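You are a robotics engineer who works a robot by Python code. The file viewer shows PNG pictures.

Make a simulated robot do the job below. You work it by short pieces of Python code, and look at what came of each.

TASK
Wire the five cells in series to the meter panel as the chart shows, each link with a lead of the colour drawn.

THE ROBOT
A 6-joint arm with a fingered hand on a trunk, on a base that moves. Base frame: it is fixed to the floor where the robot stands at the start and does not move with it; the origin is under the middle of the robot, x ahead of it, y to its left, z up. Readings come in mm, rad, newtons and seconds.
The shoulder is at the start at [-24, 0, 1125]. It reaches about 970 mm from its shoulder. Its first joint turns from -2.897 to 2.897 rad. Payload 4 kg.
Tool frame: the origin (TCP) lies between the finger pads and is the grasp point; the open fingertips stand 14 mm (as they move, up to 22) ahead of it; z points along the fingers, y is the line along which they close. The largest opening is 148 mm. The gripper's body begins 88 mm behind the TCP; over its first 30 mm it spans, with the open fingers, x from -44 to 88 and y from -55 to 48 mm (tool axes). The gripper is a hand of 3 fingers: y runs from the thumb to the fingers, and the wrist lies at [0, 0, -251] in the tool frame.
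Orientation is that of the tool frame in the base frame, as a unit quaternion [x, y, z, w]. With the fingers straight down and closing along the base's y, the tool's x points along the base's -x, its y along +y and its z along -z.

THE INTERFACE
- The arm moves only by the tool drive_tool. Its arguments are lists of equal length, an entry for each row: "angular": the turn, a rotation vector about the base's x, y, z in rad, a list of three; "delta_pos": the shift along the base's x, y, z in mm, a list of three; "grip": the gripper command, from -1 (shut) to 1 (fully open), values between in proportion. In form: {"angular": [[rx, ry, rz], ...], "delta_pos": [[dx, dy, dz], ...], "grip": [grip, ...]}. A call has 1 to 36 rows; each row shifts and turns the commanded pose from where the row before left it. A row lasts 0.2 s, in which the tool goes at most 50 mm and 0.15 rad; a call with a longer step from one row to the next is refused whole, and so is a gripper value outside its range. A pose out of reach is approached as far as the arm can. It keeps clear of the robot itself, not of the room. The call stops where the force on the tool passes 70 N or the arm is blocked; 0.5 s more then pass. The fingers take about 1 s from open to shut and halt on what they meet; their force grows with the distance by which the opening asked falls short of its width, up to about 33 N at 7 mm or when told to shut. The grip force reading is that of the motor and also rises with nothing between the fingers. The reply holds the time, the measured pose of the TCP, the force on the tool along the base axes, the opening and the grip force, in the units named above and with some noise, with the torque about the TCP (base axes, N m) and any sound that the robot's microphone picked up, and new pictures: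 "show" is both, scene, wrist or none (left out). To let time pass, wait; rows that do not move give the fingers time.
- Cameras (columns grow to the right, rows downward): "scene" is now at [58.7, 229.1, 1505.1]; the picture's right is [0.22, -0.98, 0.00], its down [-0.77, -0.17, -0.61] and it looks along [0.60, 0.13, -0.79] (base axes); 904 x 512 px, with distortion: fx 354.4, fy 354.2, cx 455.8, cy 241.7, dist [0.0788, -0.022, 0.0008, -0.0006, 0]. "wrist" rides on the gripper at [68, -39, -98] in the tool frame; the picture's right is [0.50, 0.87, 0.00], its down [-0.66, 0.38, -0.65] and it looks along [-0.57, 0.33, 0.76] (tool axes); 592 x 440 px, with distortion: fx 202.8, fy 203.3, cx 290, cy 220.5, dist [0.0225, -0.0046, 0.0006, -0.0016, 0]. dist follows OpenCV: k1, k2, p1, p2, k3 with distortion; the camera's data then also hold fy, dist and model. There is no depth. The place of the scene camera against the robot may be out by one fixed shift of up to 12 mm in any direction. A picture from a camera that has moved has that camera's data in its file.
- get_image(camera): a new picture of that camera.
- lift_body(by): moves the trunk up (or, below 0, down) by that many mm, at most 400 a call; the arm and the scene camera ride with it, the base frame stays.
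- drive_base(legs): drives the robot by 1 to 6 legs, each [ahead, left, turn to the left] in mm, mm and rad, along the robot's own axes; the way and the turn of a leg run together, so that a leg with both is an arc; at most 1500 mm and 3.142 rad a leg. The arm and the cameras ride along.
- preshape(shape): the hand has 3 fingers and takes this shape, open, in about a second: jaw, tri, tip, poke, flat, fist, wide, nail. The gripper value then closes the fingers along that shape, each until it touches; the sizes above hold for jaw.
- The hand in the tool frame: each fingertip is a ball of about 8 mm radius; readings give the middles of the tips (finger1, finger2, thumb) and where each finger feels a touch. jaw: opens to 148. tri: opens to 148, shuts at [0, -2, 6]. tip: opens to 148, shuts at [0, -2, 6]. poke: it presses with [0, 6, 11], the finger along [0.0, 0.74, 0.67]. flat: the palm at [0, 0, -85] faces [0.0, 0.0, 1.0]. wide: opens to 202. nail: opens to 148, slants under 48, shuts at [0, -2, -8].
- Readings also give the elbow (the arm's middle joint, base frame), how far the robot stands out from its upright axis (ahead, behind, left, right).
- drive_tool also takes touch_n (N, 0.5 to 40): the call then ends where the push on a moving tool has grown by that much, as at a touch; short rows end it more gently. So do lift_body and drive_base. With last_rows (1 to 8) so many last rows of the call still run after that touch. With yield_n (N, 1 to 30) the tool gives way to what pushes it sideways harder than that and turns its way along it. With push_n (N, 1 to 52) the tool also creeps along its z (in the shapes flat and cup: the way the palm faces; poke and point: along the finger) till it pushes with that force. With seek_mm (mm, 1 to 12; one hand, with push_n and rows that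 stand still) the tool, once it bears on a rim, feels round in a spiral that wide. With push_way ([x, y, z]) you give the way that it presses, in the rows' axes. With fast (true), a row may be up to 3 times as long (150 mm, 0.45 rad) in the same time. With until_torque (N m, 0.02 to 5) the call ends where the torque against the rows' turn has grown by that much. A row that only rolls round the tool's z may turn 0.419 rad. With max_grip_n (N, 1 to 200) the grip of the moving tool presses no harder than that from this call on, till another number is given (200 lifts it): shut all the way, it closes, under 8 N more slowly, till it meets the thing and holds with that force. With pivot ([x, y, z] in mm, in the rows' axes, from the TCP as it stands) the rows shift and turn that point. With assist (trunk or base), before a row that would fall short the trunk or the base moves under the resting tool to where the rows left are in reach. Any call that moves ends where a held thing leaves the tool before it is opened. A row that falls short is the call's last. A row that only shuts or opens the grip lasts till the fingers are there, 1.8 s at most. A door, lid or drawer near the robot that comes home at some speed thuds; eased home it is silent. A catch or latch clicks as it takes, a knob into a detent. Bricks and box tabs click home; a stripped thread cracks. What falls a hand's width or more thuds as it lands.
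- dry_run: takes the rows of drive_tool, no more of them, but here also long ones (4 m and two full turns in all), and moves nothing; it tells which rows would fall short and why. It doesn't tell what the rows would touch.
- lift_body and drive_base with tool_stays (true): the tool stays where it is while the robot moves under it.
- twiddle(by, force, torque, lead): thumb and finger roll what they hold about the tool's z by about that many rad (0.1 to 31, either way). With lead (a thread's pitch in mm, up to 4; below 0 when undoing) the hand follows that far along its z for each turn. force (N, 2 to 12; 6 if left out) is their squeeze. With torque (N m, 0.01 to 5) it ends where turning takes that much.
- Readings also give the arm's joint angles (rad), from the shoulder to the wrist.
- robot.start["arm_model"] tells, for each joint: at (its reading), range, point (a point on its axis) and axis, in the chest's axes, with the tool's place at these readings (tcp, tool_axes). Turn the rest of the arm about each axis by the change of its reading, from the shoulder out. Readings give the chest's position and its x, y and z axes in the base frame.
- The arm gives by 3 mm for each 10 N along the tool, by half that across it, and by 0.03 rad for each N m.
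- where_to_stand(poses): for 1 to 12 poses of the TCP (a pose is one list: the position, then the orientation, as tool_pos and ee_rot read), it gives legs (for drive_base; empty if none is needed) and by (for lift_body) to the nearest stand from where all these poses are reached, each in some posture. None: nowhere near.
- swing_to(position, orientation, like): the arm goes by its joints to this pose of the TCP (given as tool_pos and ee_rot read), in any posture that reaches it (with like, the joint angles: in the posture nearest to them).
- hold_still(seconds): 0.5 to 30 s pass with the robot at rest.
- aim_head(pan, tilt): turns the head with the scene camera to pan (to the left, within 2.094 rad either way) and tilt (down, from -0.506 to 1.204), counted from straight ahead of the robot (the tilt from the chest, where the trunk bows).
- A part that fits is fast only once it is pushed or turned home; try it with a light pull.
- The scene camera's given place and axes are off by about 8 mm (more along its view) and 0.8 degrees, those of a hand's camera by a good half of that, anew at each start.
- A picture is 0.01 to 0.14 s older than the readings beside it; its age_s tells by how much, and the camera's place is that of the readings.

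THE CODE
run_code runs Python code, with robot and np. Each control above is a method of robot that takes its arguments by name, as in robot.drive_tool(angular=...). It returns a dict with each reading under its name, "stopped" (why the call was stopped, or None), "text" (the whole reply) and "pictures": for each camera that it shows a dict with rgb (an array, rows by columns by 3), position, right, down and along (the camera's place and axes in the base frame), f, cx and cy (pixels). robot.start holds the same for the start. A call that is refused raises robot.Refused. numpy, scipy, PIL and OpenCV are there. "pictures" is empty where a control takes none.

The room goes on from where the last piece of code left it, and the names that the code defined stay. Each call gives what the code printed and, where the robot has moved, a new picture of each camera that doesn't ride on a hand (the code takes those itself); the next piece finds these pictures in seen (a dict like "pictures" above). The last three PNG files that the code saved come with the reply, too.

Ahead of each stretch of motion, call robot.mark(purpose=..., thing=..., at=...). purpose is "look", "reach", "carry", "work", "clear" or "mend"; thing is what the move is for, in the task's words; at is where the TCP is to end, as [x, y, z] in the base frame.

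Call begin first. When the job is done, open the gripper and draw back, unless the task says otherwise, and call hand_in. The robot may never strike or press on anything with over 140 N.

Request:
begin()

```text
The code runs in /workdir/runs/start0.
time: 0.0
tool_pos: [347.2, 201.3, 1262.8]
ee_rot: [0.0, 1.0, 0.0, 0.0]
force: [-0.1, 0.1, 0.0]
torque: [-0.02, 0.01, -0.02]
grip_width: 147.9
gripper_force: 0.0
shape: jaw
fingertips: [[71.3, 41.0, 6.0], [-70.8, 40.6, 6.0], [-0.4, -82.1, 6.0]]
joint angles: [-0.564, -0.014, 0.0, 1.522, -0.072, 1.52, -1.007]
elbow: [53.1, 16.5, 1491.2]
trunk travel left (down, up): [-275.0, 42.0]
robot x, y, heading: [0.6, -1.6, -0.001]
stands out: [430.0, 278.0, 343.0, 260.0]
chest position: [-54.2, -0.2, 1128.4]
chest axes: [[0.9912, 0.0, -0.1322], [0.0, 1.0, 0.0], [0.1322, 0.0, 0.9912]]
head pan, tilt: [0.218, 0.915]
at 0 s; pictures: scene
```

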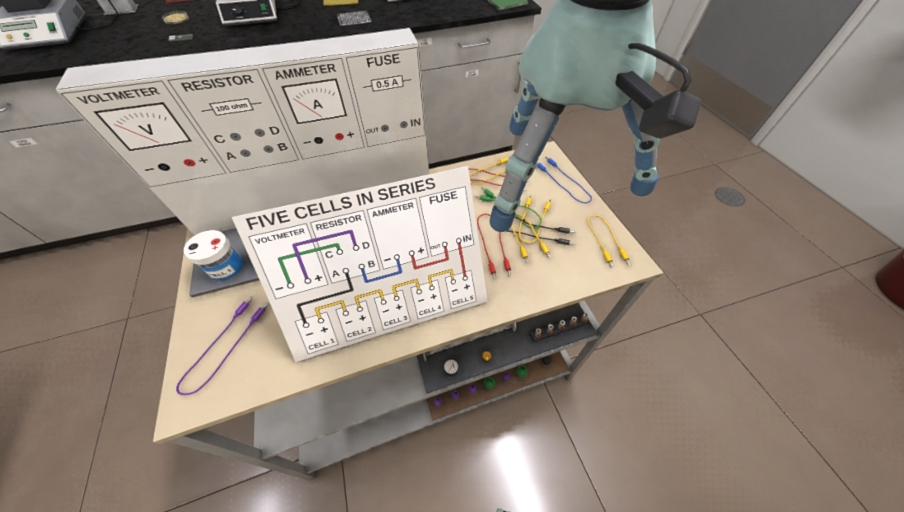

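```python
import cv2, json
from PIL import Image
s=robot.start
print({k:v for k,v in s.items() if k not in ('pictures','text')})
p=s['pictures']['scene']
print({k:v for k,v in p.items() if k!='rgb'})
def save(p,name,box=None,sc=2):
    im=Image.fromarray(p['rgb'])
    if box: im=im.crop(box)
    im=im.resize((int(im.width*sc),int(im.height*sc)),Image.LANCZOS)
    im.save(name)
save(p,'a.png',(40,20,500,400),3)
save(p,'b.png',(440,120,680,320),5)
w=robot.get_image(camera='wrist')
print(w.keys())
pw=w['pictures']['wrist']
save(pw,'c.png',None,2)
```

```text
{'stopped': None, 'time': 0.0, 'tool_pos': [347.2, 201.3, 1262.8], 'ee_rot': [0.0, 1.0, 0.0, 0.0], 'force': [-0.1, 0.1, 0.0], 'torque': [-0.02, 0.01, -0.02], 'grip_width': 147.9, 'gripper_force': 0.0, 'shape': 'jaw', 'fingertips': [[71.3, 41.0, 6.0], [-70.8, 40.6, 6.0], [-0.4, -82.1, 6.0]], 'joint angles': [-0.564, -0.014, 0.0, 1.522, -0.072, 1.52, -1.007], 'elbow': [53.1, 16.5, 1491.2], 'trunk travel left (down, up)': [-275.0, 42.0], 'robot x, y, heading': [0.6, -1.6, -0.001], 'stands out': [430.0, 278.0, 343.0, 260.0], 'chest position': [-54.2, -0.2, 1128.4], 'chest axes': [[0.9912, 0.0, -0.1322], [0.0, 1.0, 0.0], [0.1322, 0.0, 0.9912]], 'head pan, tilt': [0.218, 0.915], 'arm_model': {'at': [-0.56426, -0.01326, 0.0, 1.52193, -0.07121, 1.52036, -1.00671], 'range': [[-2.86234, 2.86234], [-1.46608, 2.05949], [0.0, 0.0], [0.03491, 2.56563], [-2.86234, 2.86234], [-2.00713, 2.00713], [-3.00197, 3.00197]], 'point': [[30.0, 0.0, -167.5], [30.0, 0.0, 0.0], [28.7, -0.8, 112.3], [57.9, 17.7, 374.9], [149.2, 75.4, 419.7], [347.4, 200.9, 434.3], [356.7, 200.9, 364.9]], 'axis': [[0.0, 0.0, -1.0], [-0.5348, 0.845, 0.0], [0.0, 0.0, 0.0], [-0.5348, 0.845, 0.0], [0.8433, 0.5338, 0.0621], [-0.5297, 0.8452, -0.071], [0.1328, 0.0, -0.9911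]], 'slides': [False, False, False, False, False, False, False], 'tcp': [380.7, 200.9, 185.8], 'tool_axes': [[-0.9911, 0.0002, -0.1328], [0.0002, 1.0, 0.0], [0.1328, 0.0, -0.9911]]}}
{'position': array([  58.7,  229.1, 1505.1]), 'right': array([ 0.2163, -0.9763,  0.    ]), 'down': array([-0.7733, -0.1713, -0.6105]), 'along': array([ 0.596,  0.132, -0.792]), 'f': 354.4, 'cx': 455.8, 'cy': 241.7, 'fy': 354.2, 'dist': array([ 0.0788, -0.022 ,  0.0008, -0.0006,  0.    ]), 'model': 'radial', 'age_s': 0.105}
dict_keys(['stopped', 'text', 'taken', 'pictures'])
at 0 s; pictures: a.png, b.png, c.png
```

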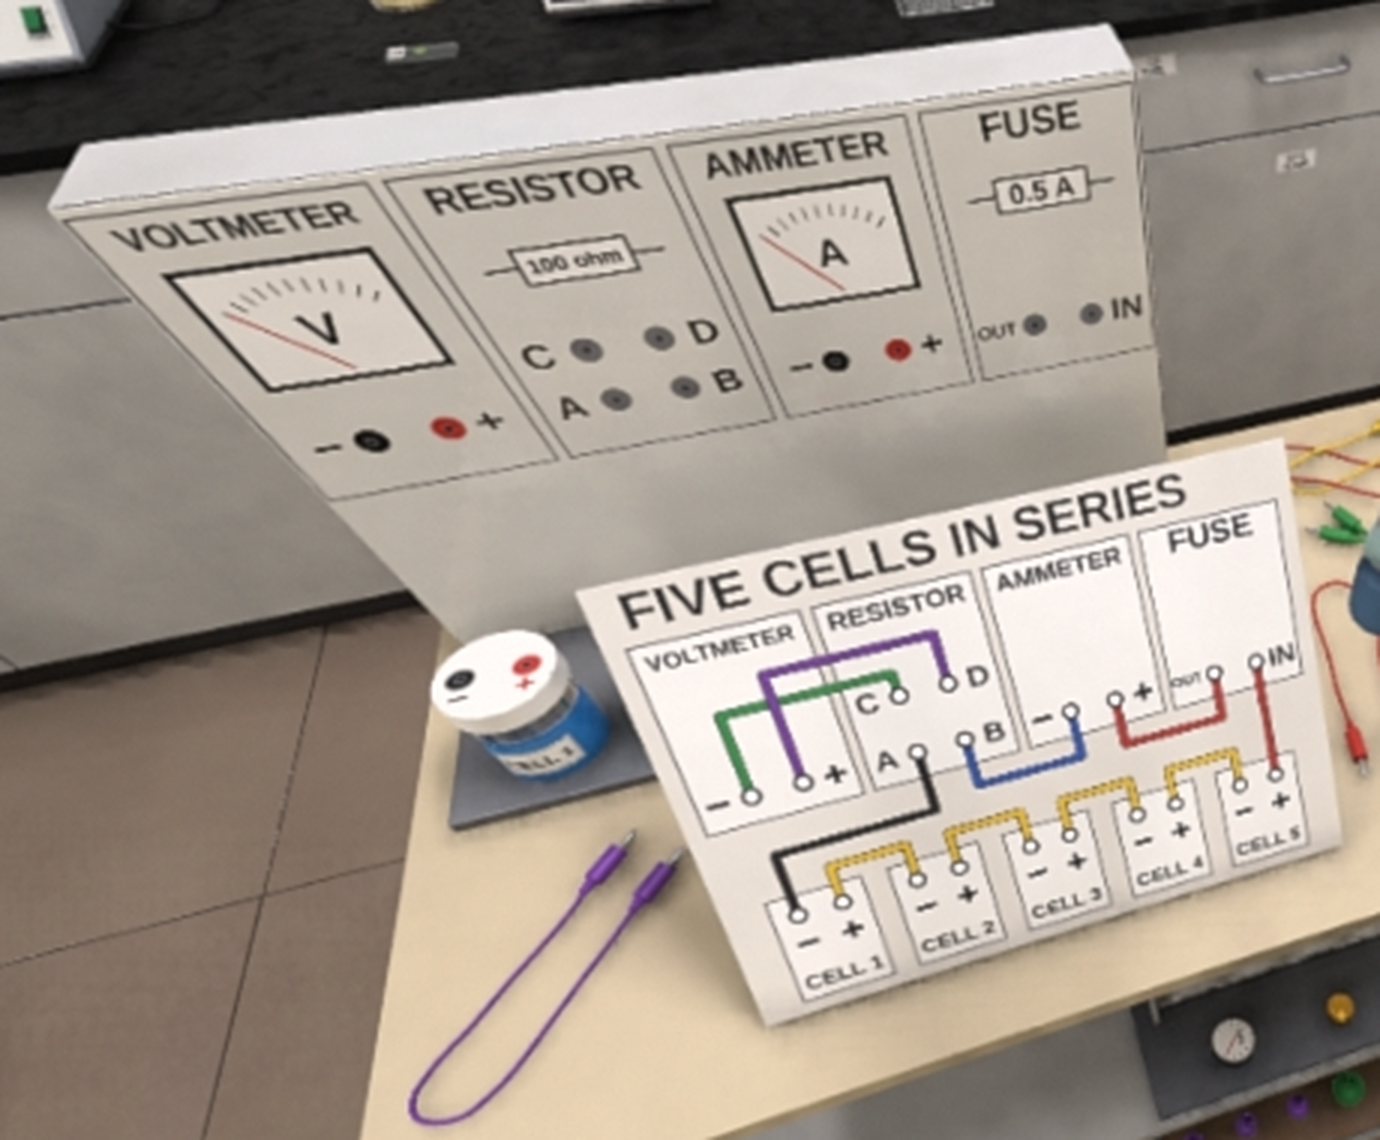

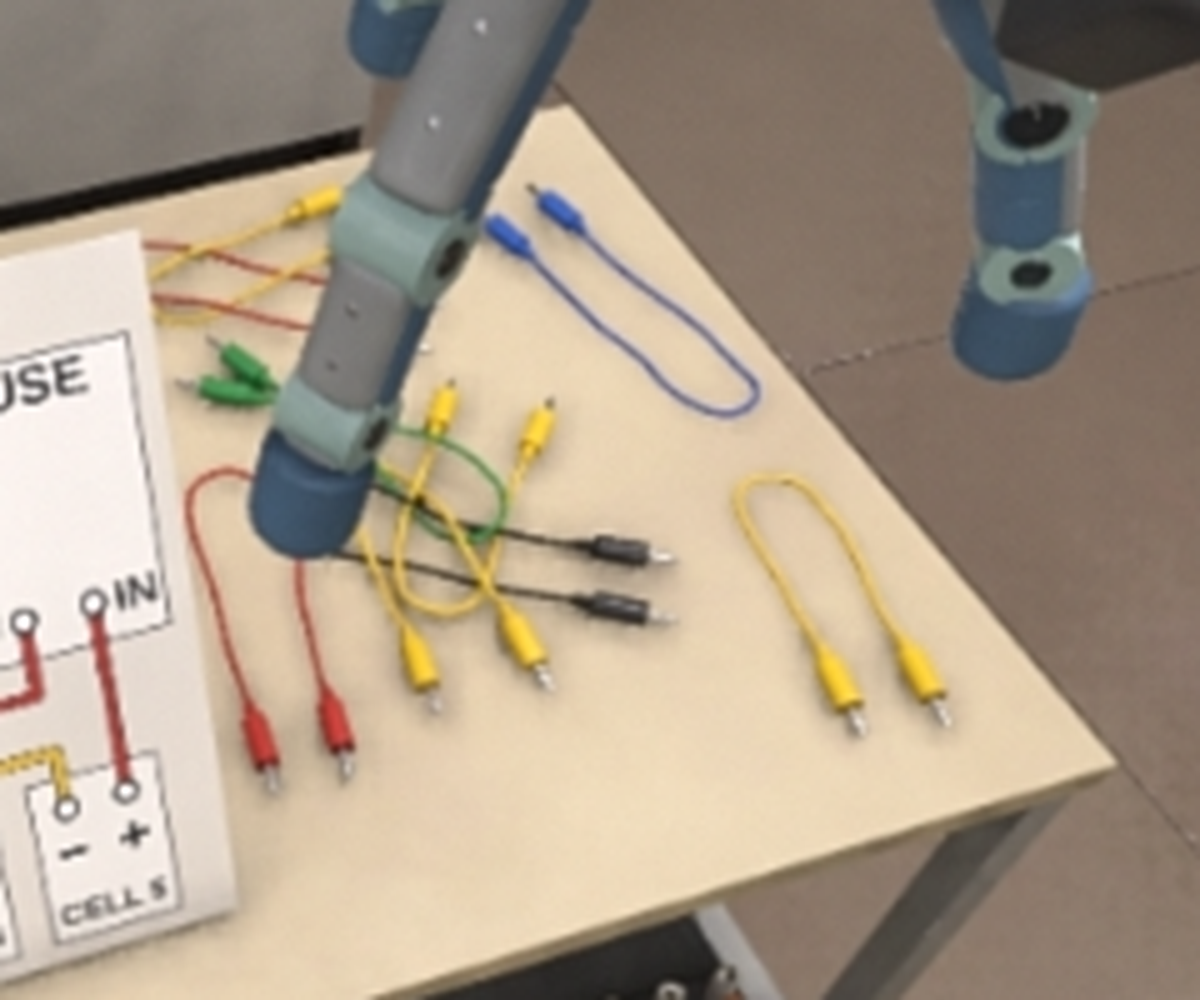

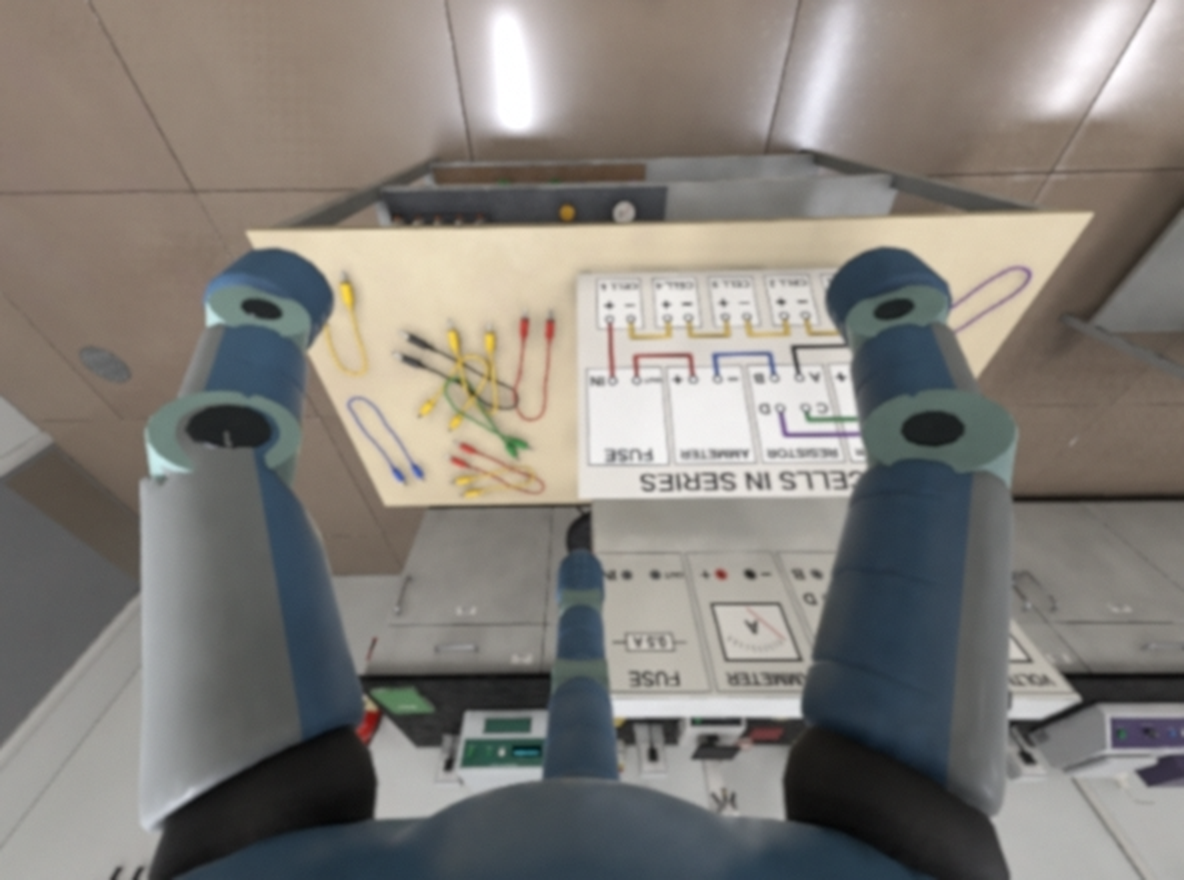

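```python
print({k:v for k,v in pw.items() if k!='rgb'})
print(w['text'])
def K(p): return np.array([[p['f'],0,p['cx']],[0,p.get('fy',p['f']),p['cy']],[0,0,1.]])
def Rm(p): return np.array([p['right'],p['down'],p['along']],float)
def ray(p,uv):
    n=cv2.undistortPointsIter(np.array([[uv]],float),K(p),np.array(p['dist'],float),None,None,(3,100,1e-9))[0,0]
    d=Rm(p).T@np.array([n[0],n[1],1.]); return np.array(p['position'],float),d/np.linalg.norm(d)
def proj(p,X):
    X=np.atleast_2d(np.array(X,float)); c=(X-np.array(p['position']))@Rm(p).T
    uv,_=cv2.projectPoints(c,np.zeros(3),np.zeros(3),K(p),np.array(p['dist'],float)); return uv[:,0]
def onz(p,uv,z):
    o,d=ray(p,uv); return o+d*(z-o[2])/d[2]
def tri(*obs):
    A=np.zeros((3,3));b=np.zeros(3);rs=[ray(p,uv) for p,uv in obs]
    for o,d in rs:
        M=np.eye(3)-np.outer(d,d);A+=M;b+=M@o
    X=np.linalg.solve(A,b)
    return X,[round(float(np.linalg.norm(np.cross(X-o,d))),1) for o,d in rs]
np.set_printoptions(precision=1,suppress=True)
P0=p;W0=pw
pts={'table FR':((663,273),(124,115.5)),'table FL':((154,442),(546.5,106)),'table BR':((553.5,141),(192.5,252.5)),
'chart BR':((486.5,302),(289.5,136)),'chart TR':((467.5,166),(289.5,249)),
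'fuse IN':((403.7,124.7),(313.5,287.5)),'amm+':((339.5,136.5),(360.5,287)),'amm-':((318.5,140.3),(375,287)),'B':((268.3,149),(408.5,287)),
'red1':((492,268),(275,164)),'red2':((507.5,264),(262,163)),'blue1':((552,162),(199,237)),'panel TL':((56.5,89.5),(540,350))}
for k,(a,b) in pts.items(): print(k,*tri((P0,a),(W0,b)))
```

```text
{'position': array([ 279.5,  161.5, 1359.8]), 'right': array([-4.992e-01,  8.664e-01,  2.000e-04]), 'down': array([0.6556, 0.3776, 0.654 ]), 'along': array([ 0.5666,  0.3266, -0.7565]), 'f': 202.8, 'cx': 290.0, 'cy': 220.5, 'fy': 203.3, 'dist': array([ 0.0225, -0.0046,  0.0006, -0.0016,  0.    ]), 'model': 'radial', 'age_s': 0.106}
taken
table FR [ 621.2 -145.4  775.4] [5.5, 5.5]
table FL [ 66.9 760.9 792.9] [5.0, 5.0]
table BR [959.6 140.5 866.9] [1.8, 1.8]
chart BR [434.3 247.  814.3] [4.3, 4.3]
chart TR [ 550.8  316.8 1083.6] [2.1, 2.1]
fuse IN [ 716.   494.2 1031.2] [1.7, 1.7]
amm+ [ 649.4  619.4 1026.3] [1.8, 1.8]
amm- [ 628.8  658.8 1024.6] [2.1, 2.1]
B [ 579.3  747.1 1023. ] [2.3, 2.3]
red1 [517.1 248.2 825.1] [4.0, 4.0]
red2 [528.6 214.9 834.6] [3.4, 3.4]
blue1 [857.4 140.6 874.1] [2.1, 2.1]
panel TL [ 462.   958.  1184.7] [2.3, 2.3]
at 0 s; pictures: none, as the robot has not moved
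```

```python
for z in (760,780,800,820,850):
    for nm,pp,c in (('scene',P0,[(154,442),(663,273),(553.5,141)]),('wrist',W0,[(546.5,106),(124,115.5),(192.5,252.5)])):
        a,b,c_=[onz(pp,u,z) for u in c]
        d=a-b; h=np.arctan2(d[1],d[0])-np.pi/2
        n=np.array([np.cos(h),np.sin(h),0]);t=np.array([-np.sin(h),np.cos(h),0])
        print(z,nm,round(np.degrees(h),1),'front n',round(a@n),'t',round(b@t),round(a@t),'back',round(c_@n),round(c_@t))
def avg(cam,n=6):
    ps=[robot.get_image(camera=cam)['pictures'][cam] for i in range(n)]
    q=dict(ps[-1]); q['rgb']=np.clip(np.mean([x['rgb'].astype(float) for x in ps],0)+.5,0,255).astype(np.uint8)
    for k in ('position','right','down','along'): q[k]=np.mean([x[k] for x in ps],0)
    return q
P0=avg('scene');W0=avg('wrist')
save(P0,'a.png',(150,190,330,400),5)
save(W0,'c.png',(150,120,320,270),7)
```

```text
760 scene 31.3 front n 460 t -466 633 back 1011 -467
760 wrist 31.1 front n 463 t -451 658 back 1022 -457
780 scene 31.3 front n 452 t -449 621 back 989 -450
780 wrist 31.1 front n 458 t -436 635 back 998 -442
800 scene 31.3 front n 444 t -432 608 back 966 -433
800 wrist 31.1 front n 453 t -421 613 back 975 -427
820 scene 31.3 front n 436 t -415 596 back 944 -416
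820 wrist 31.1 front n 449 t -406 591 back 952 -412
850 scene 31.3 front n 425 t -390 577 back 910 -391
850 wrist 31.1 front n 442 t -384 558 back 917 -389
at 0 s; pictures: a.png, c.png
```

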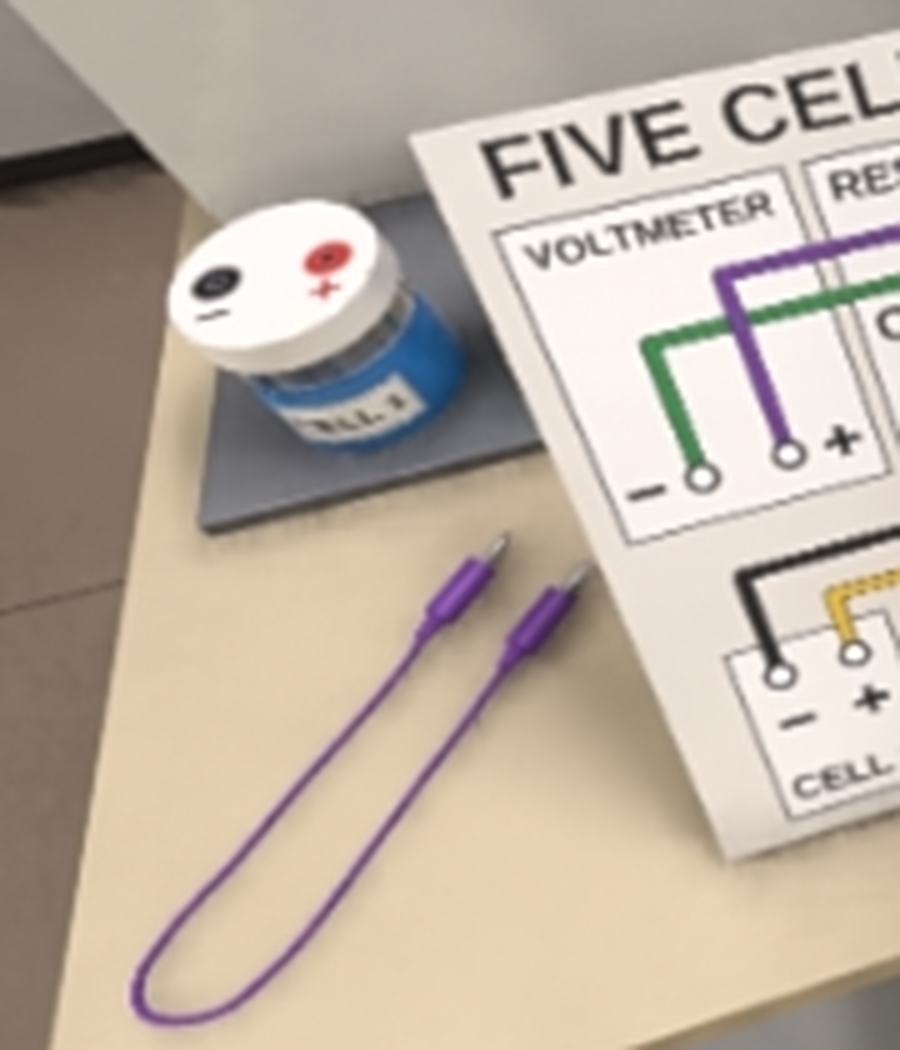

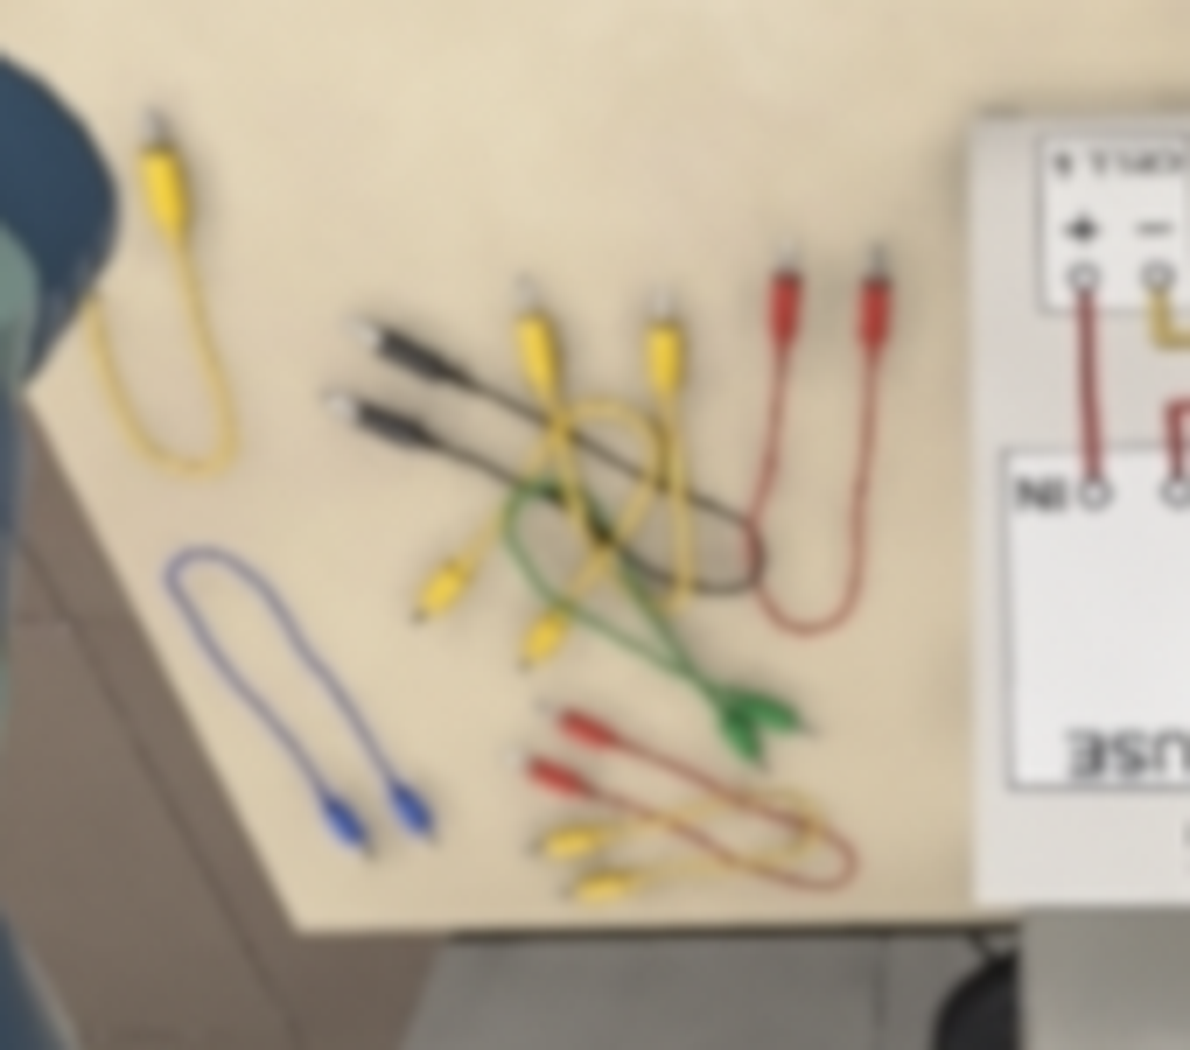

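```python
H=np.radians(31.2)
N=np.array([np.cos(H),np.sin(H),0]);T=np.array([-np.sin(H),np.cos(H),0]);Z=np.array([0,0,1.])
B=np.array([N,T,Z])   # world->table axes
def w2t(X): return np.array(X,float)@B.T
def t2w(x): return np.array(x,float)@B
last=dict(robot.start)
def leg_to(n,t,h=H):
    x,y,h0=last['robot x, y, heading']
    d=t2w([n,t,0])[:2]-np.array([x,y]); c,s_=np.cos(h0),np.sin(h0)
    d=np.array([c*d[0]+s_*d[1],-s_*d[0]+c*d[1]]); th=h-h0
    if abs(th)>1e-3:
        V=np.array([[np.sin(th),-(1-np.cos(th))],[1-np.cos(th),np.sin(th)]])/th; d=np.linalg.solve(V,d)
    return [float(d[0]),float(d[1]),float(th)]
lg=leg_to(120,-60);print(lg)
robot.mark(purpose='reach',thing='the table with leads, cells and meter panel',at=t2w([467,141,1263]).tolist())
last=robot.drive_base(legs=[lg]);print(last['text'])
P1=avg('scene');W1=avg('wrist')
save(P1,'a.png',None,2);save(W1,'c.png',None,2)
```

```text
[133.22491076281352, -24.048285199979716, 0.5455427266222308]
time: 2.1
tool_pos: [323.4, 367.8, 1263.6]
ee_rot: [-0.274, 0.962, 0.0, 0.0]
force: [-0.2, 0.3, -0.1]
torque: [0.01, -0.04, 0.0]
grip_width: 147.9
gripper_force: 0.1
shape: jaw
fingertips: [[71.3, 41.0, 6.0], [-70.8, 40.6, 6.0], [-0.4, -82.1, 6.0]]
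joint angles: [-0.564, -0.014, 0.0, 1.522, -0.072, 1.52, -1.007]
elbow: [167.0, 56.9, 1495.3]
trunk travel left (down, up): [-275.0, 42.0]
robot x, y, heading: [131.9, 11.5, 0.558]
stands out: [430.0, 278.0, 343.0, 260.0]
chest position: [87.0, -15.6, 1128.5]
chest axes: [[0.8425, 0.5222, -0.132], [-0.5268, 0.85, 0.0001], [0.1122, 0.0695, 0.9913]]
head pan, tilt: [0.218, 0.915]
at 2 s; pictures: scene, a.png, c.png
```

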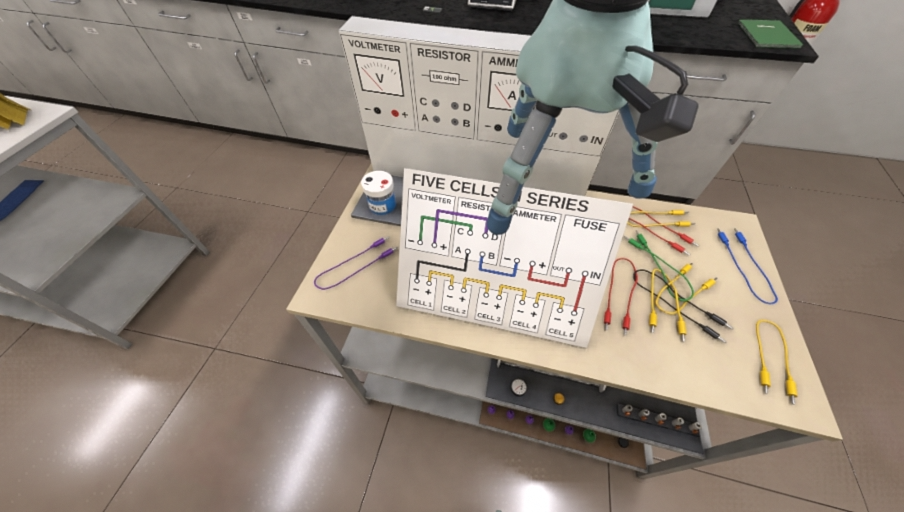

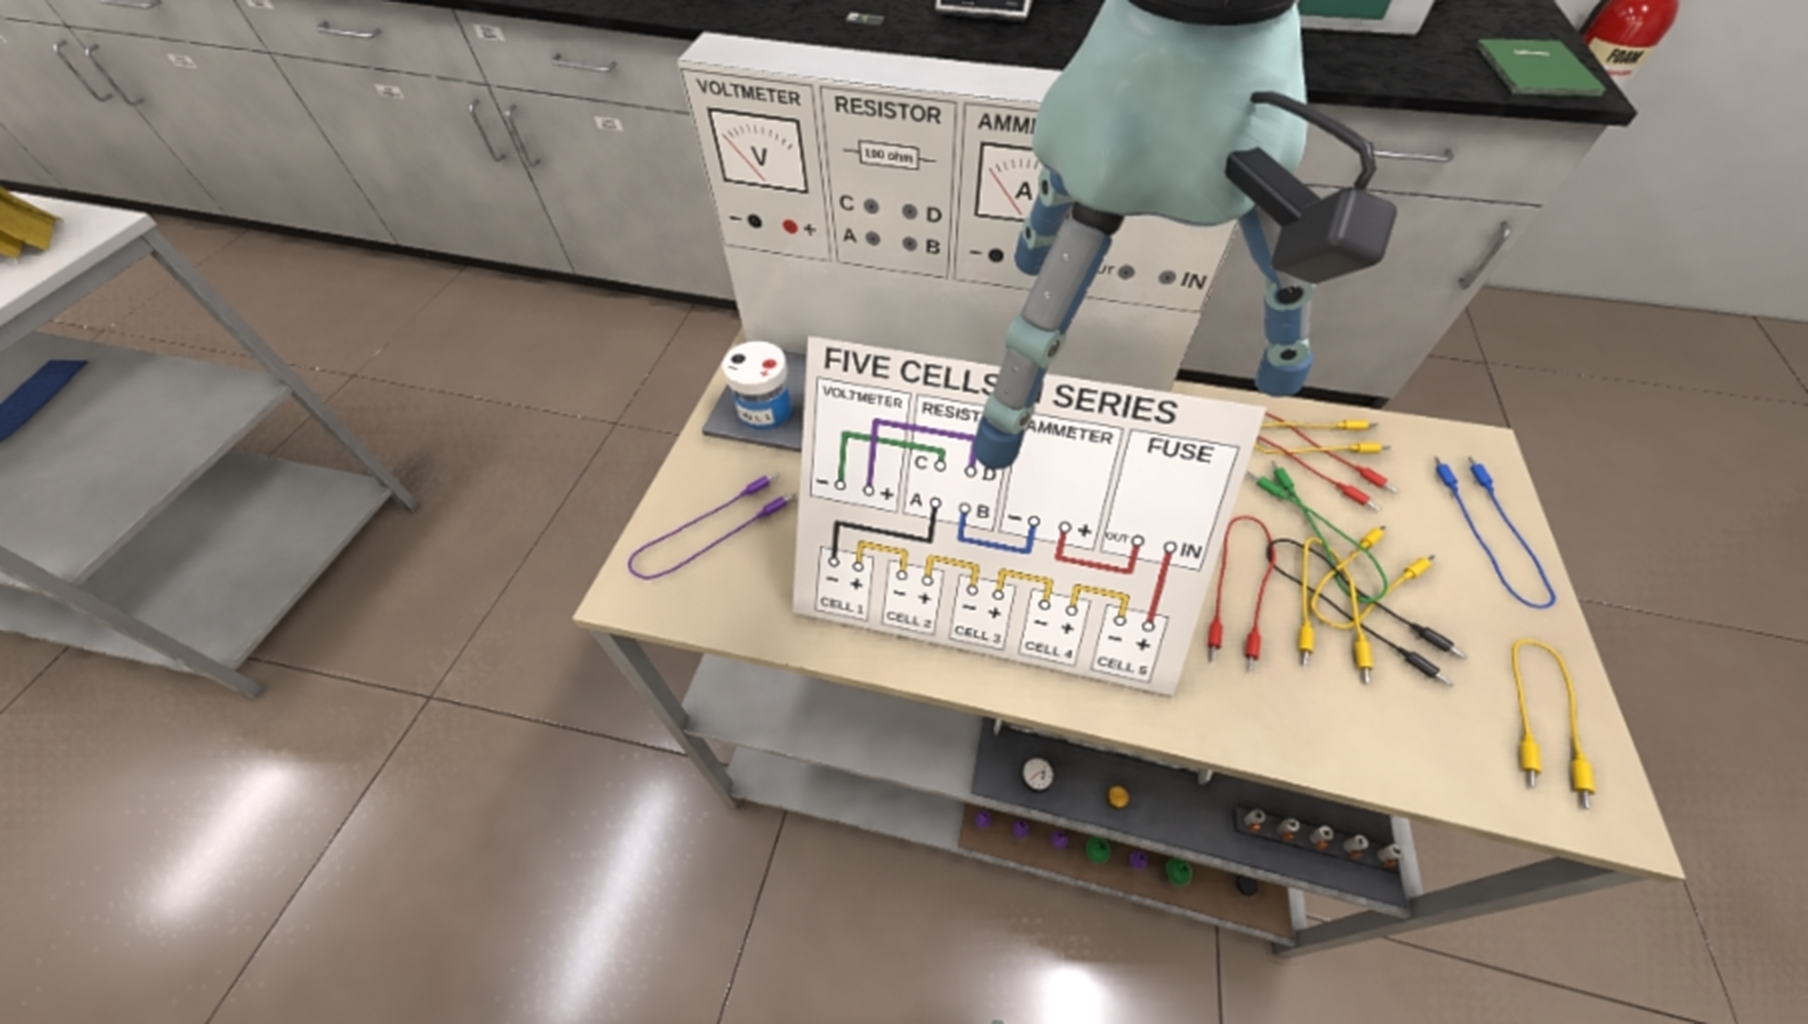

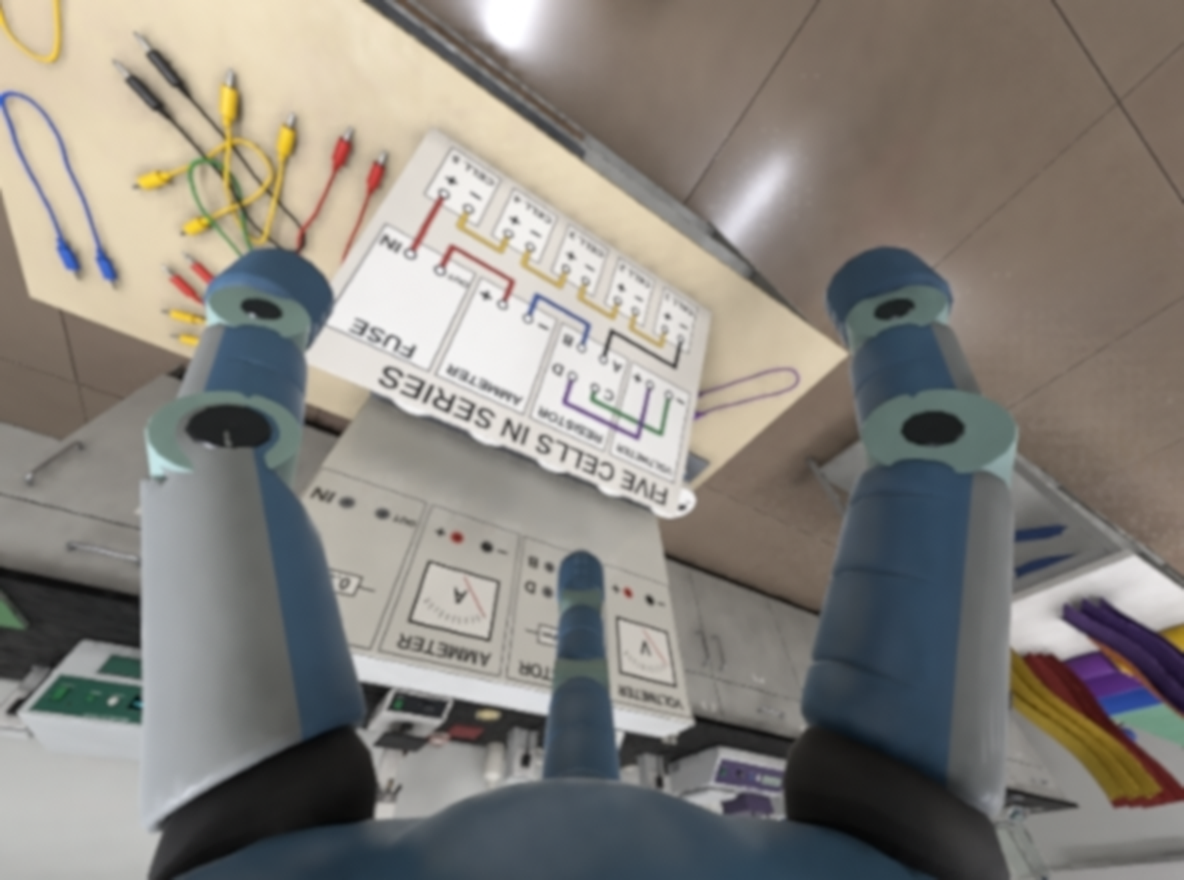

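```python
from PIL import ImageDraw
def grid(p,name,box,sc,step=10,pts=None):
    im=Image.fromarray(p['rgb']).crop(box); im=im.resize((int(im.width*sc),int(im.height*sc)),Image.BICUBIC)
    d=ImageDraw.Draw(im)
    for u in range(int(np.ceil(box[0]/step))*step,box[2],step):
        x=(u+.5-box[0])*sc; d.line([x,0,x,6],fill=(255,0,0)); d.text((x+2,6),str(u),fill=(255,0,0))
    for v in range(int(np.ceil(box[1]/step))*step,box[3],step):
        y=(v+.5-box[1])*sc; d.line([0,y,6,y],fill=(255,0,0)); d.text((8,y-5),str(v),fill=(255,0,0))
    if pts is not None:
        for u,v in pts:
            x=(u+.5-box[0])*sc;y=(v+.5-box[1])*sc; d.line([x-4,y,x+4,y],fill=(0,255,255)); d.line([x,y-4,x,y+4],fill=(0,255,255))
    im.save(name)
grid(P1,'a.png',(590,190,850,450),5,20)
grid(P1,'b.png',(330,10,650,360),4,20)
for q in (P0,W0,P1,W1): print(w2t(q['position']))
for i in range(4):
    q=robot.get_image(camera='scene')['pictures']['scene']; print(q['position'],np.round(q['along']*1000,1))
for i in range(4):
    q=robot.get_image(camera='wrist')['pictures']['wrist']; print(q['position'],np.round(q['along']*1000,1))
```

```text
[ 168.9  165.6 1505.1]
[ 322.7   -6.6 1359.8]
[ 176.4  172.4 1505.1]
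[ 398.6  107.1 1360.9]
[  61.6  238.8 1505.1] [ 437.3  426.5 -791.8]
[  61.6  238.8 1505.1] [ 437.3  426.5 -791.8]
[  61.6  238.8 1505.1] [ 437.3  426.5 -791.8]
[  61.6  238.8 1505.1] [ 437.3  426.5 -791.8]
[ 285.5  298.1 1360.9] [ 310.1  575.7 -756.5]
[ 285.5  298.1 1360.9] [ 310.1  575.7 -756.5]
[ 285.5  298.1 1360.9] [ 310.1  575.7 -756.5]
[ 285.5  298.1 1360.9] [ 310.1  575.7 -756.5]
at 2 s; pictures: a.png, b.png
```

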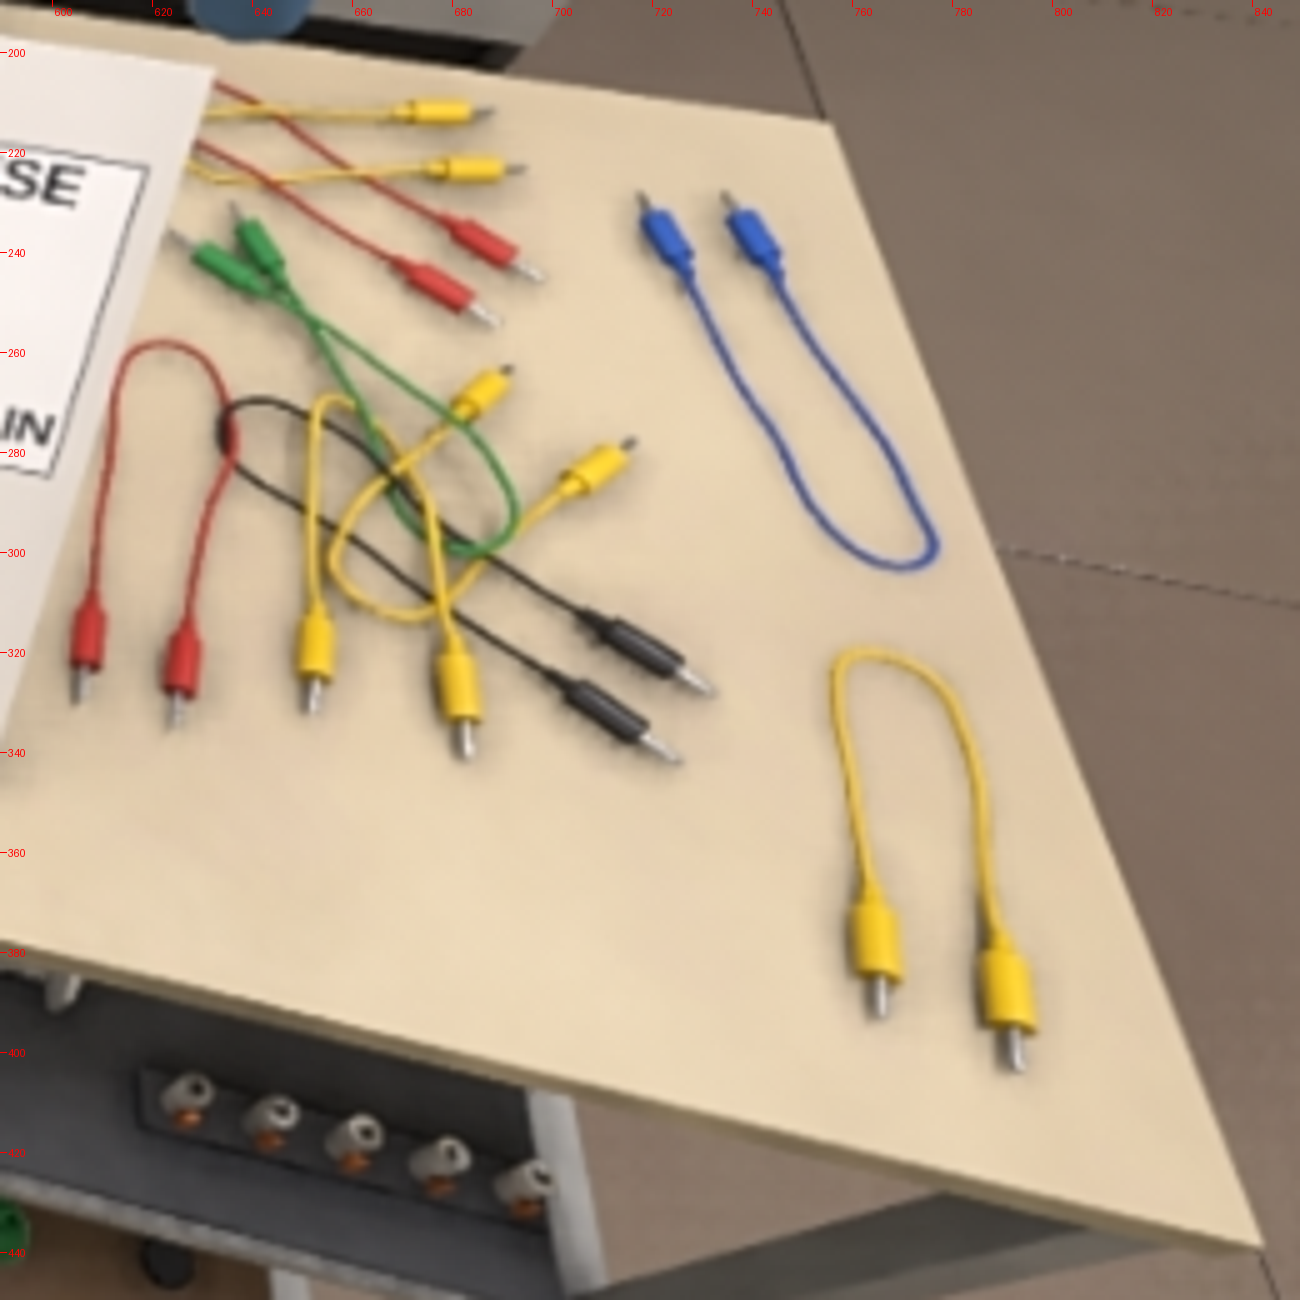

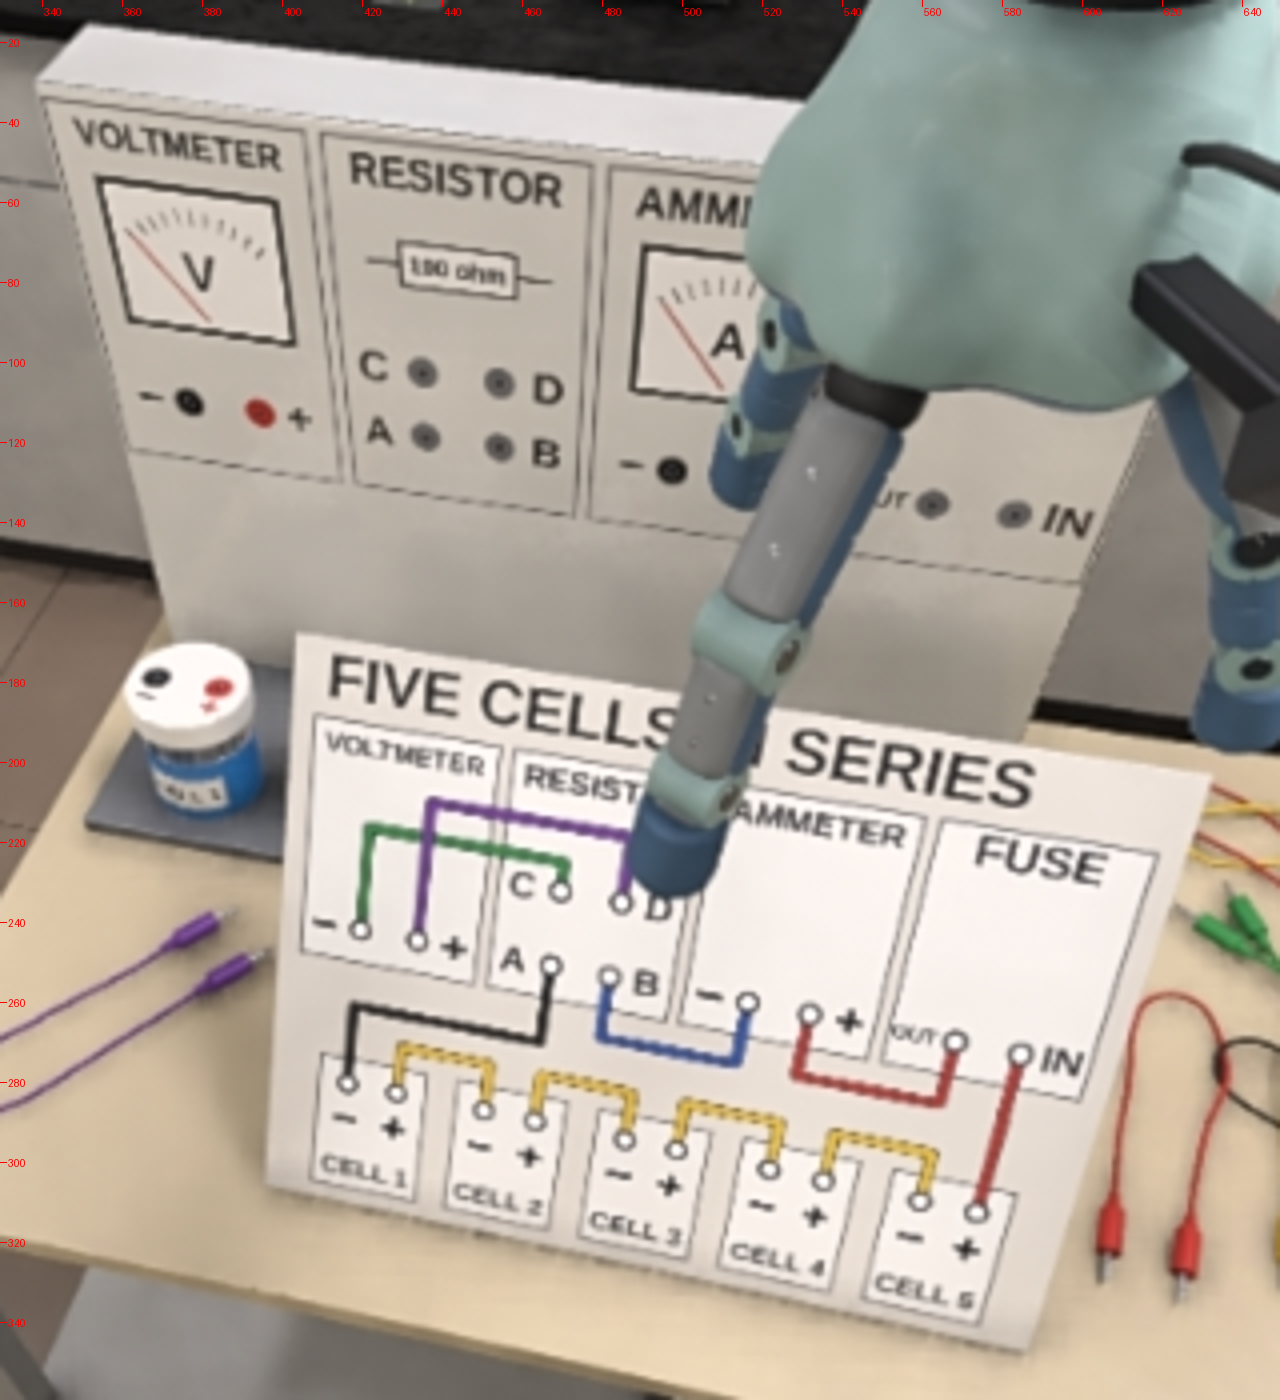

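```python
from scipy.optimize import least_squares
from scipy.spatial.transform import Rotation as Rot
from scipy import ndimage as ndi
def blob(p,uv,r=6,it=4):
    g=p['rgb'][...,1].astype(float); u,v=uv
    for i in range(it):
        x0,y0=int(round(u)),int(round(v)); R=int(r+2)
        ys,xs=np.mgrid[y0-R:y0+R+1,x0-R:x0+R+1]; a=g[ys,xs]; d=np.hypot(xs-u,ys-v)
        bg=np.percentile(a[d<r+2],80); wgt=np.clip(bg-a-0.15*(bg-a[d<r].min()),0,None)*np.clip(r+.5-d,0,1)
        u,v=(wgt*xs).sum()/wgt.sum(),(wgt*ys).sum()/wgt.sum()
    return (float(u),float(v))
def bright(p,uv,r=2.2,it=4):
    g=p['rgb'].astype(float).mean(2); u,v=uv
    for i in range(it):
        x0,y0=int(round(u)),int(round(v)); R=int(r+2)
        ys,xs=np.mgrid[y0-R:y0+R+1,x0-R:x0+R+1]; a=g[ys,xs]; d=np.hypot(xs-u,ys-v)
        wgt=np.clip(a-np.percentile(a[d<r+.5],40),0,None)*np.clip(r+.5-d,0,1)
        u,v=(wgt*xs).sum()/wgt.sum(),(wgt*ys).sum()/wgt.sum()
    return (float(u),float(v))
VIEWS={'P0':(P0,'s'),'P1':(P1,'s'),'W0':(W0,'w'),'W1':(W1,'w')}
OBS=[]
def addobs(v,d,f=None,sig=0.4,**kw):
    for k,uv in d.items():
        q=f(VIEWS[v][0],uv,**kw) if f else uv
        if np.hypot(q[0]-uv[0],q[1]-uv[1])>1.5: print('moved',v,k,uv,q)
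        OBS.append((v,k,q,sig))
addobs('P1',{'V-':(376.75,109.75),'V+':(394.5,112.75),'C':(435.25,102.75),'D':(454.25,105.25),'A':(436,118.5),'B':(454.25,121.25),'A-':(497.5,127),'OUT':(562.25,135.5),'IN':(583,138.25)},blob,r=5.5)
addobs('P1',{'1-':(368.75,179),'1+':(384.25,181.5)},blob,r=4)
addobs('P0',{'V-':(163.5,166.2),'V+':(189.2,162.2),'C':(235.2,136.2),'D':(259.2,132.2),'A':(245.2,152.5),'B':(267.8,148.5),'A-':(318.2,139.8),'A+':(338.8,135.8),'OUT':(384.5,127.5),'IN':(403.5,124.2)},blob,r=6)
addobs('P0',{'1-':(192.8,246.2),'1+':(215.2,240.8)},blob,r=5)
addobs('W1',{'V-':(325,299.5),'V+':(313.5,295.5),'B':(274,283),'D':(273,295.5),'A-':(243,273),'A+':(228,268.5),'OUT':(190.5,256.5),'IN':(172.5,250.5)},blob,r=3.5)
addobs('W0',{'IN':(313,287),'OUT':(327.5,286.5),'A+':(360,286.5),'A-':(374.5,286.5),'B':(408,286.5)},blob,r=3.5)
f4=lambda x,y:(330+x/4-.5,10+y/4-.5); f3=lambda x,y:(40+x/3-.5,20+y/3-.5); f2=lambda x,y:(x/2-.5,y/2-.5)
addobs('P1',{'cIN':f4(1020,1055),'c5+':f4(976,1212),'cA-':f4(748,1002),'cV-':f4(360,929),'c1-':f4(347,1083),'c3+':f4(676,1149),'cD':f4(621,902)},bright)
addobs('P0',{'cIN':f3(1257,662),'c5+':f3(1276,774),'cA-':f3(1071,712),'cV-':f3(752,796),'c1-':f3(798,914),'c3+':f3(1070,834),'cD':f3(948,683)},bright)
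addobs('W1',{'cIN':f2(411,254),'c5+':f2(443,194),'cA-':f2(528,318),'cV-':f2(669,395),'c1-':f2(681,339),'c3+':f2(566,270),'cD':f2(572,376)},sig=.6)
addobs('W0',{'cIN':f2(613,381),'c5+':f2(609,319),'cA-':f2(717,379),'c3+':f2(725,318),'cD':f2(781,409)},sig=.6)
f5=lambda x,y:(590+x/5-.5,190+y/5-.5)
addobs('P1',{'tFR':f5(1266,1248),'tBR':f5(832,124),'tFL':f2(574,619),'chTL':f4(297,632),'chTR':f4(1213,775),'chBR':f4(1028,1349),'chBL':f4(267,1184),'pTL':f4(37,78),'pTLb':f4(88,24),'trayFL':f4(87,822)},sig=.7)
addobs('P0',{'tFR':(662.5,272.5),'tBR':(553.5,140.5),'tFL':(153.5,441.5),'chTL':f3(576,591),'chTR':f3(1283,437),'chBR':f3(1340,846),'chBL':f3(768,1024),'pTL':f3(48,208),'pTLb':f3(83,143),'pTR':f3(1133,68),'trayFL':f3(449,823)},sig=.8)
addobs('W0',{'tFR':f2(247,230),'tBR':f2(385,505),'tFL':f2(1094,212),'chTR':f2(579,499),'chBR':f2(579,273),'pTL':f2(1081,700)},sig=.8)
addobs('W1',{'tBR':f2(30,297),'tFL':f2(849,350),'chTR':f2(305,358),'chBR':f2(437,128),'chBL':f2(712,309),'pTL':f2(694,718)},sig=.9)
CAL={'s':np.zeros(6),'w':np.zeros(6)}
def corr(p,kind,c=None):
    c=CAL[kind] if c is None else c
    q=dict(p); R=Rm(p); U,_,Vt=np.linalg.svd(R); R=U@Vt
    q['position']=np.array(p['position'])+R.T@c[:3]
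    R2=Rot.from_rotvec(c[3:]).as_matrix()@R
    q['right'],q['down'],q['along']=R2; return q
PANEL=['V-','V+','C','D','A','B','A-','A+','OUT','IN']
def BA(extra=None,verbose=True):
    names=sorted({k for v,k,_,_ in OBS if sum(o[1]==k for o in OBS)>1}); vs=list(VIEWS)
    X0=[tri(*[(corr(*VIEWS[v]),uv) for v,kk,uv,_ in OBS if kk==k])[0] for k in names]
    X0=[PT[k] if 'PT' in globals() and k in PT else x for k,x in zip(names,X0)]
    ix={k:i for i,k in enumerate(names)}; nv=len(vs)
    byv={v:[(ix[k],uv,sg) for vv,k,uv,sg in OBS if vv==v and k in ix] for v in vs}
    def un(x): return {'s':x[:6],'w':x[6:12]},x[12:12+6*nv].reshape(nv,6),x[12+6*nv:].reshape(-1,3)
    def res(x):
        c,dv,X=un(x); r=[]
        for j,v in enumerate(vs):
            if not byv[v]: continue
            p,kd=VIEWS[v]; q=corr(p,kd,c[kd]+dv[j])
            r.append(((proj(q,X[[o[0] for o in byv[v]]])-np.array([o[1] for o in byv[v]]))/np.array([o[2] for o in byv[v]])[:,None]).ravel())
        r+= [c['s'][:3]/7,c['s'][3:]/.009,c['w'][:3]/3,c['w'][3:]/.006,(dv[:,:3]/.5).ravel(),(dv[:,3:]/.001).ravel()]
        g=lambda ks:X[[ix[k] for k in ks if k in ix]]
        for ks in (['tFR','tBR','tFL'],['V-','V+','A','B','A-','A+','OUT','IN'],['C','D'],['chTL','chTR'],['chBL','chBR'],['pTL','pTLb','pTR'],[a+b for a in '12345' for b in '+-']):
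            z=g(ks)[:,2]; r.append((z-z.mean())/.3)
        P=g(PANEL); d=X[ix['V-']]-X[ix['IN']]; nn=np.array([d[1],-d[0],0]); nn/=np.linalg.norm(nn); z=P@nn; r.append((z-z.mean())/.3)
        if extra: r.append(np.atleast_1d(extra(c,X,ix)))
        return np.concatenate(r)
    sol=least_squares(res,np.r_[CAL['s'],CAL['w'],np.zeros(6*nv),np.ravel(X0)],loss='soft_l1',x_scale='jac')
    c,dv,X=un(sol.x); CAL.update(c)
    if verbose:
        print('rms',np.sqrt(np.mean(sol.fun**2)),{k:(np.round(v[:3],1),np.round(np.degrees(v[3:]),2).tolist()) for k,v in c.items()})
    return {k:X[i] for k,i in ix.items()}
PT=BA()
for k in PT: print(k,w2t(PT[k]))
```

```text
rms 0.8086626642706697 {'s': (array([-2.7, -0.9,  3.3]), [-0.12, 0.09, -0.04]), 'w': (array([-1.6, -0.9, -1.3]), [-0.1, -0.07, 0.08])}
1+ [806.4 512.  871. ]
1- [806.7 554.4 871. ]
A [ 899.5  391.6 1012. ]
A+ [ 899.   199.1 1012. ]
A- [ 899.1  243.9 1012. ]
B [ 899.3  346.7 1012. ]
C [ 899.5  391.6 1052.6]
D [ 899.4  346.6 1052.6]
IN [ 898.6   51.9 1012. ]
OUT [ 898.7   96.5 1012. ]
V+ [ 899.7  494.5 1012. ]
V- [ 899.9  539.2 1012. ]
c1- [543.8 346.  862.8]
c3+ [545.4 171.5 860.3]
c5+ [545.   22.8 860.4]
cA- [587.9 150.6 938.7]
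cD [605.8 217.9 975.6]
cIN [586.3  24.4 940.7]
cV- [587.8 345.4 939.3]
chBL [506.  384.9 804.7]
chBR [505.7 -14.1 804.7]
chTL [ 663.6  388.4 1060. ]
chTR [ 663.   -18.4 1060. ]
pTL [ 897.5  586.5 1182.7]
pTLb [ 968.4  588.  1182.7]
tBR [ 978.3 -433.7  793.6]
tFL [451.2 616.9 793.6]
tFR [ 451.7 -432.   793.6]
trayFL [591.4 482.1 982.2]
at 2 s; pictures: none, as the robot has not moved
```

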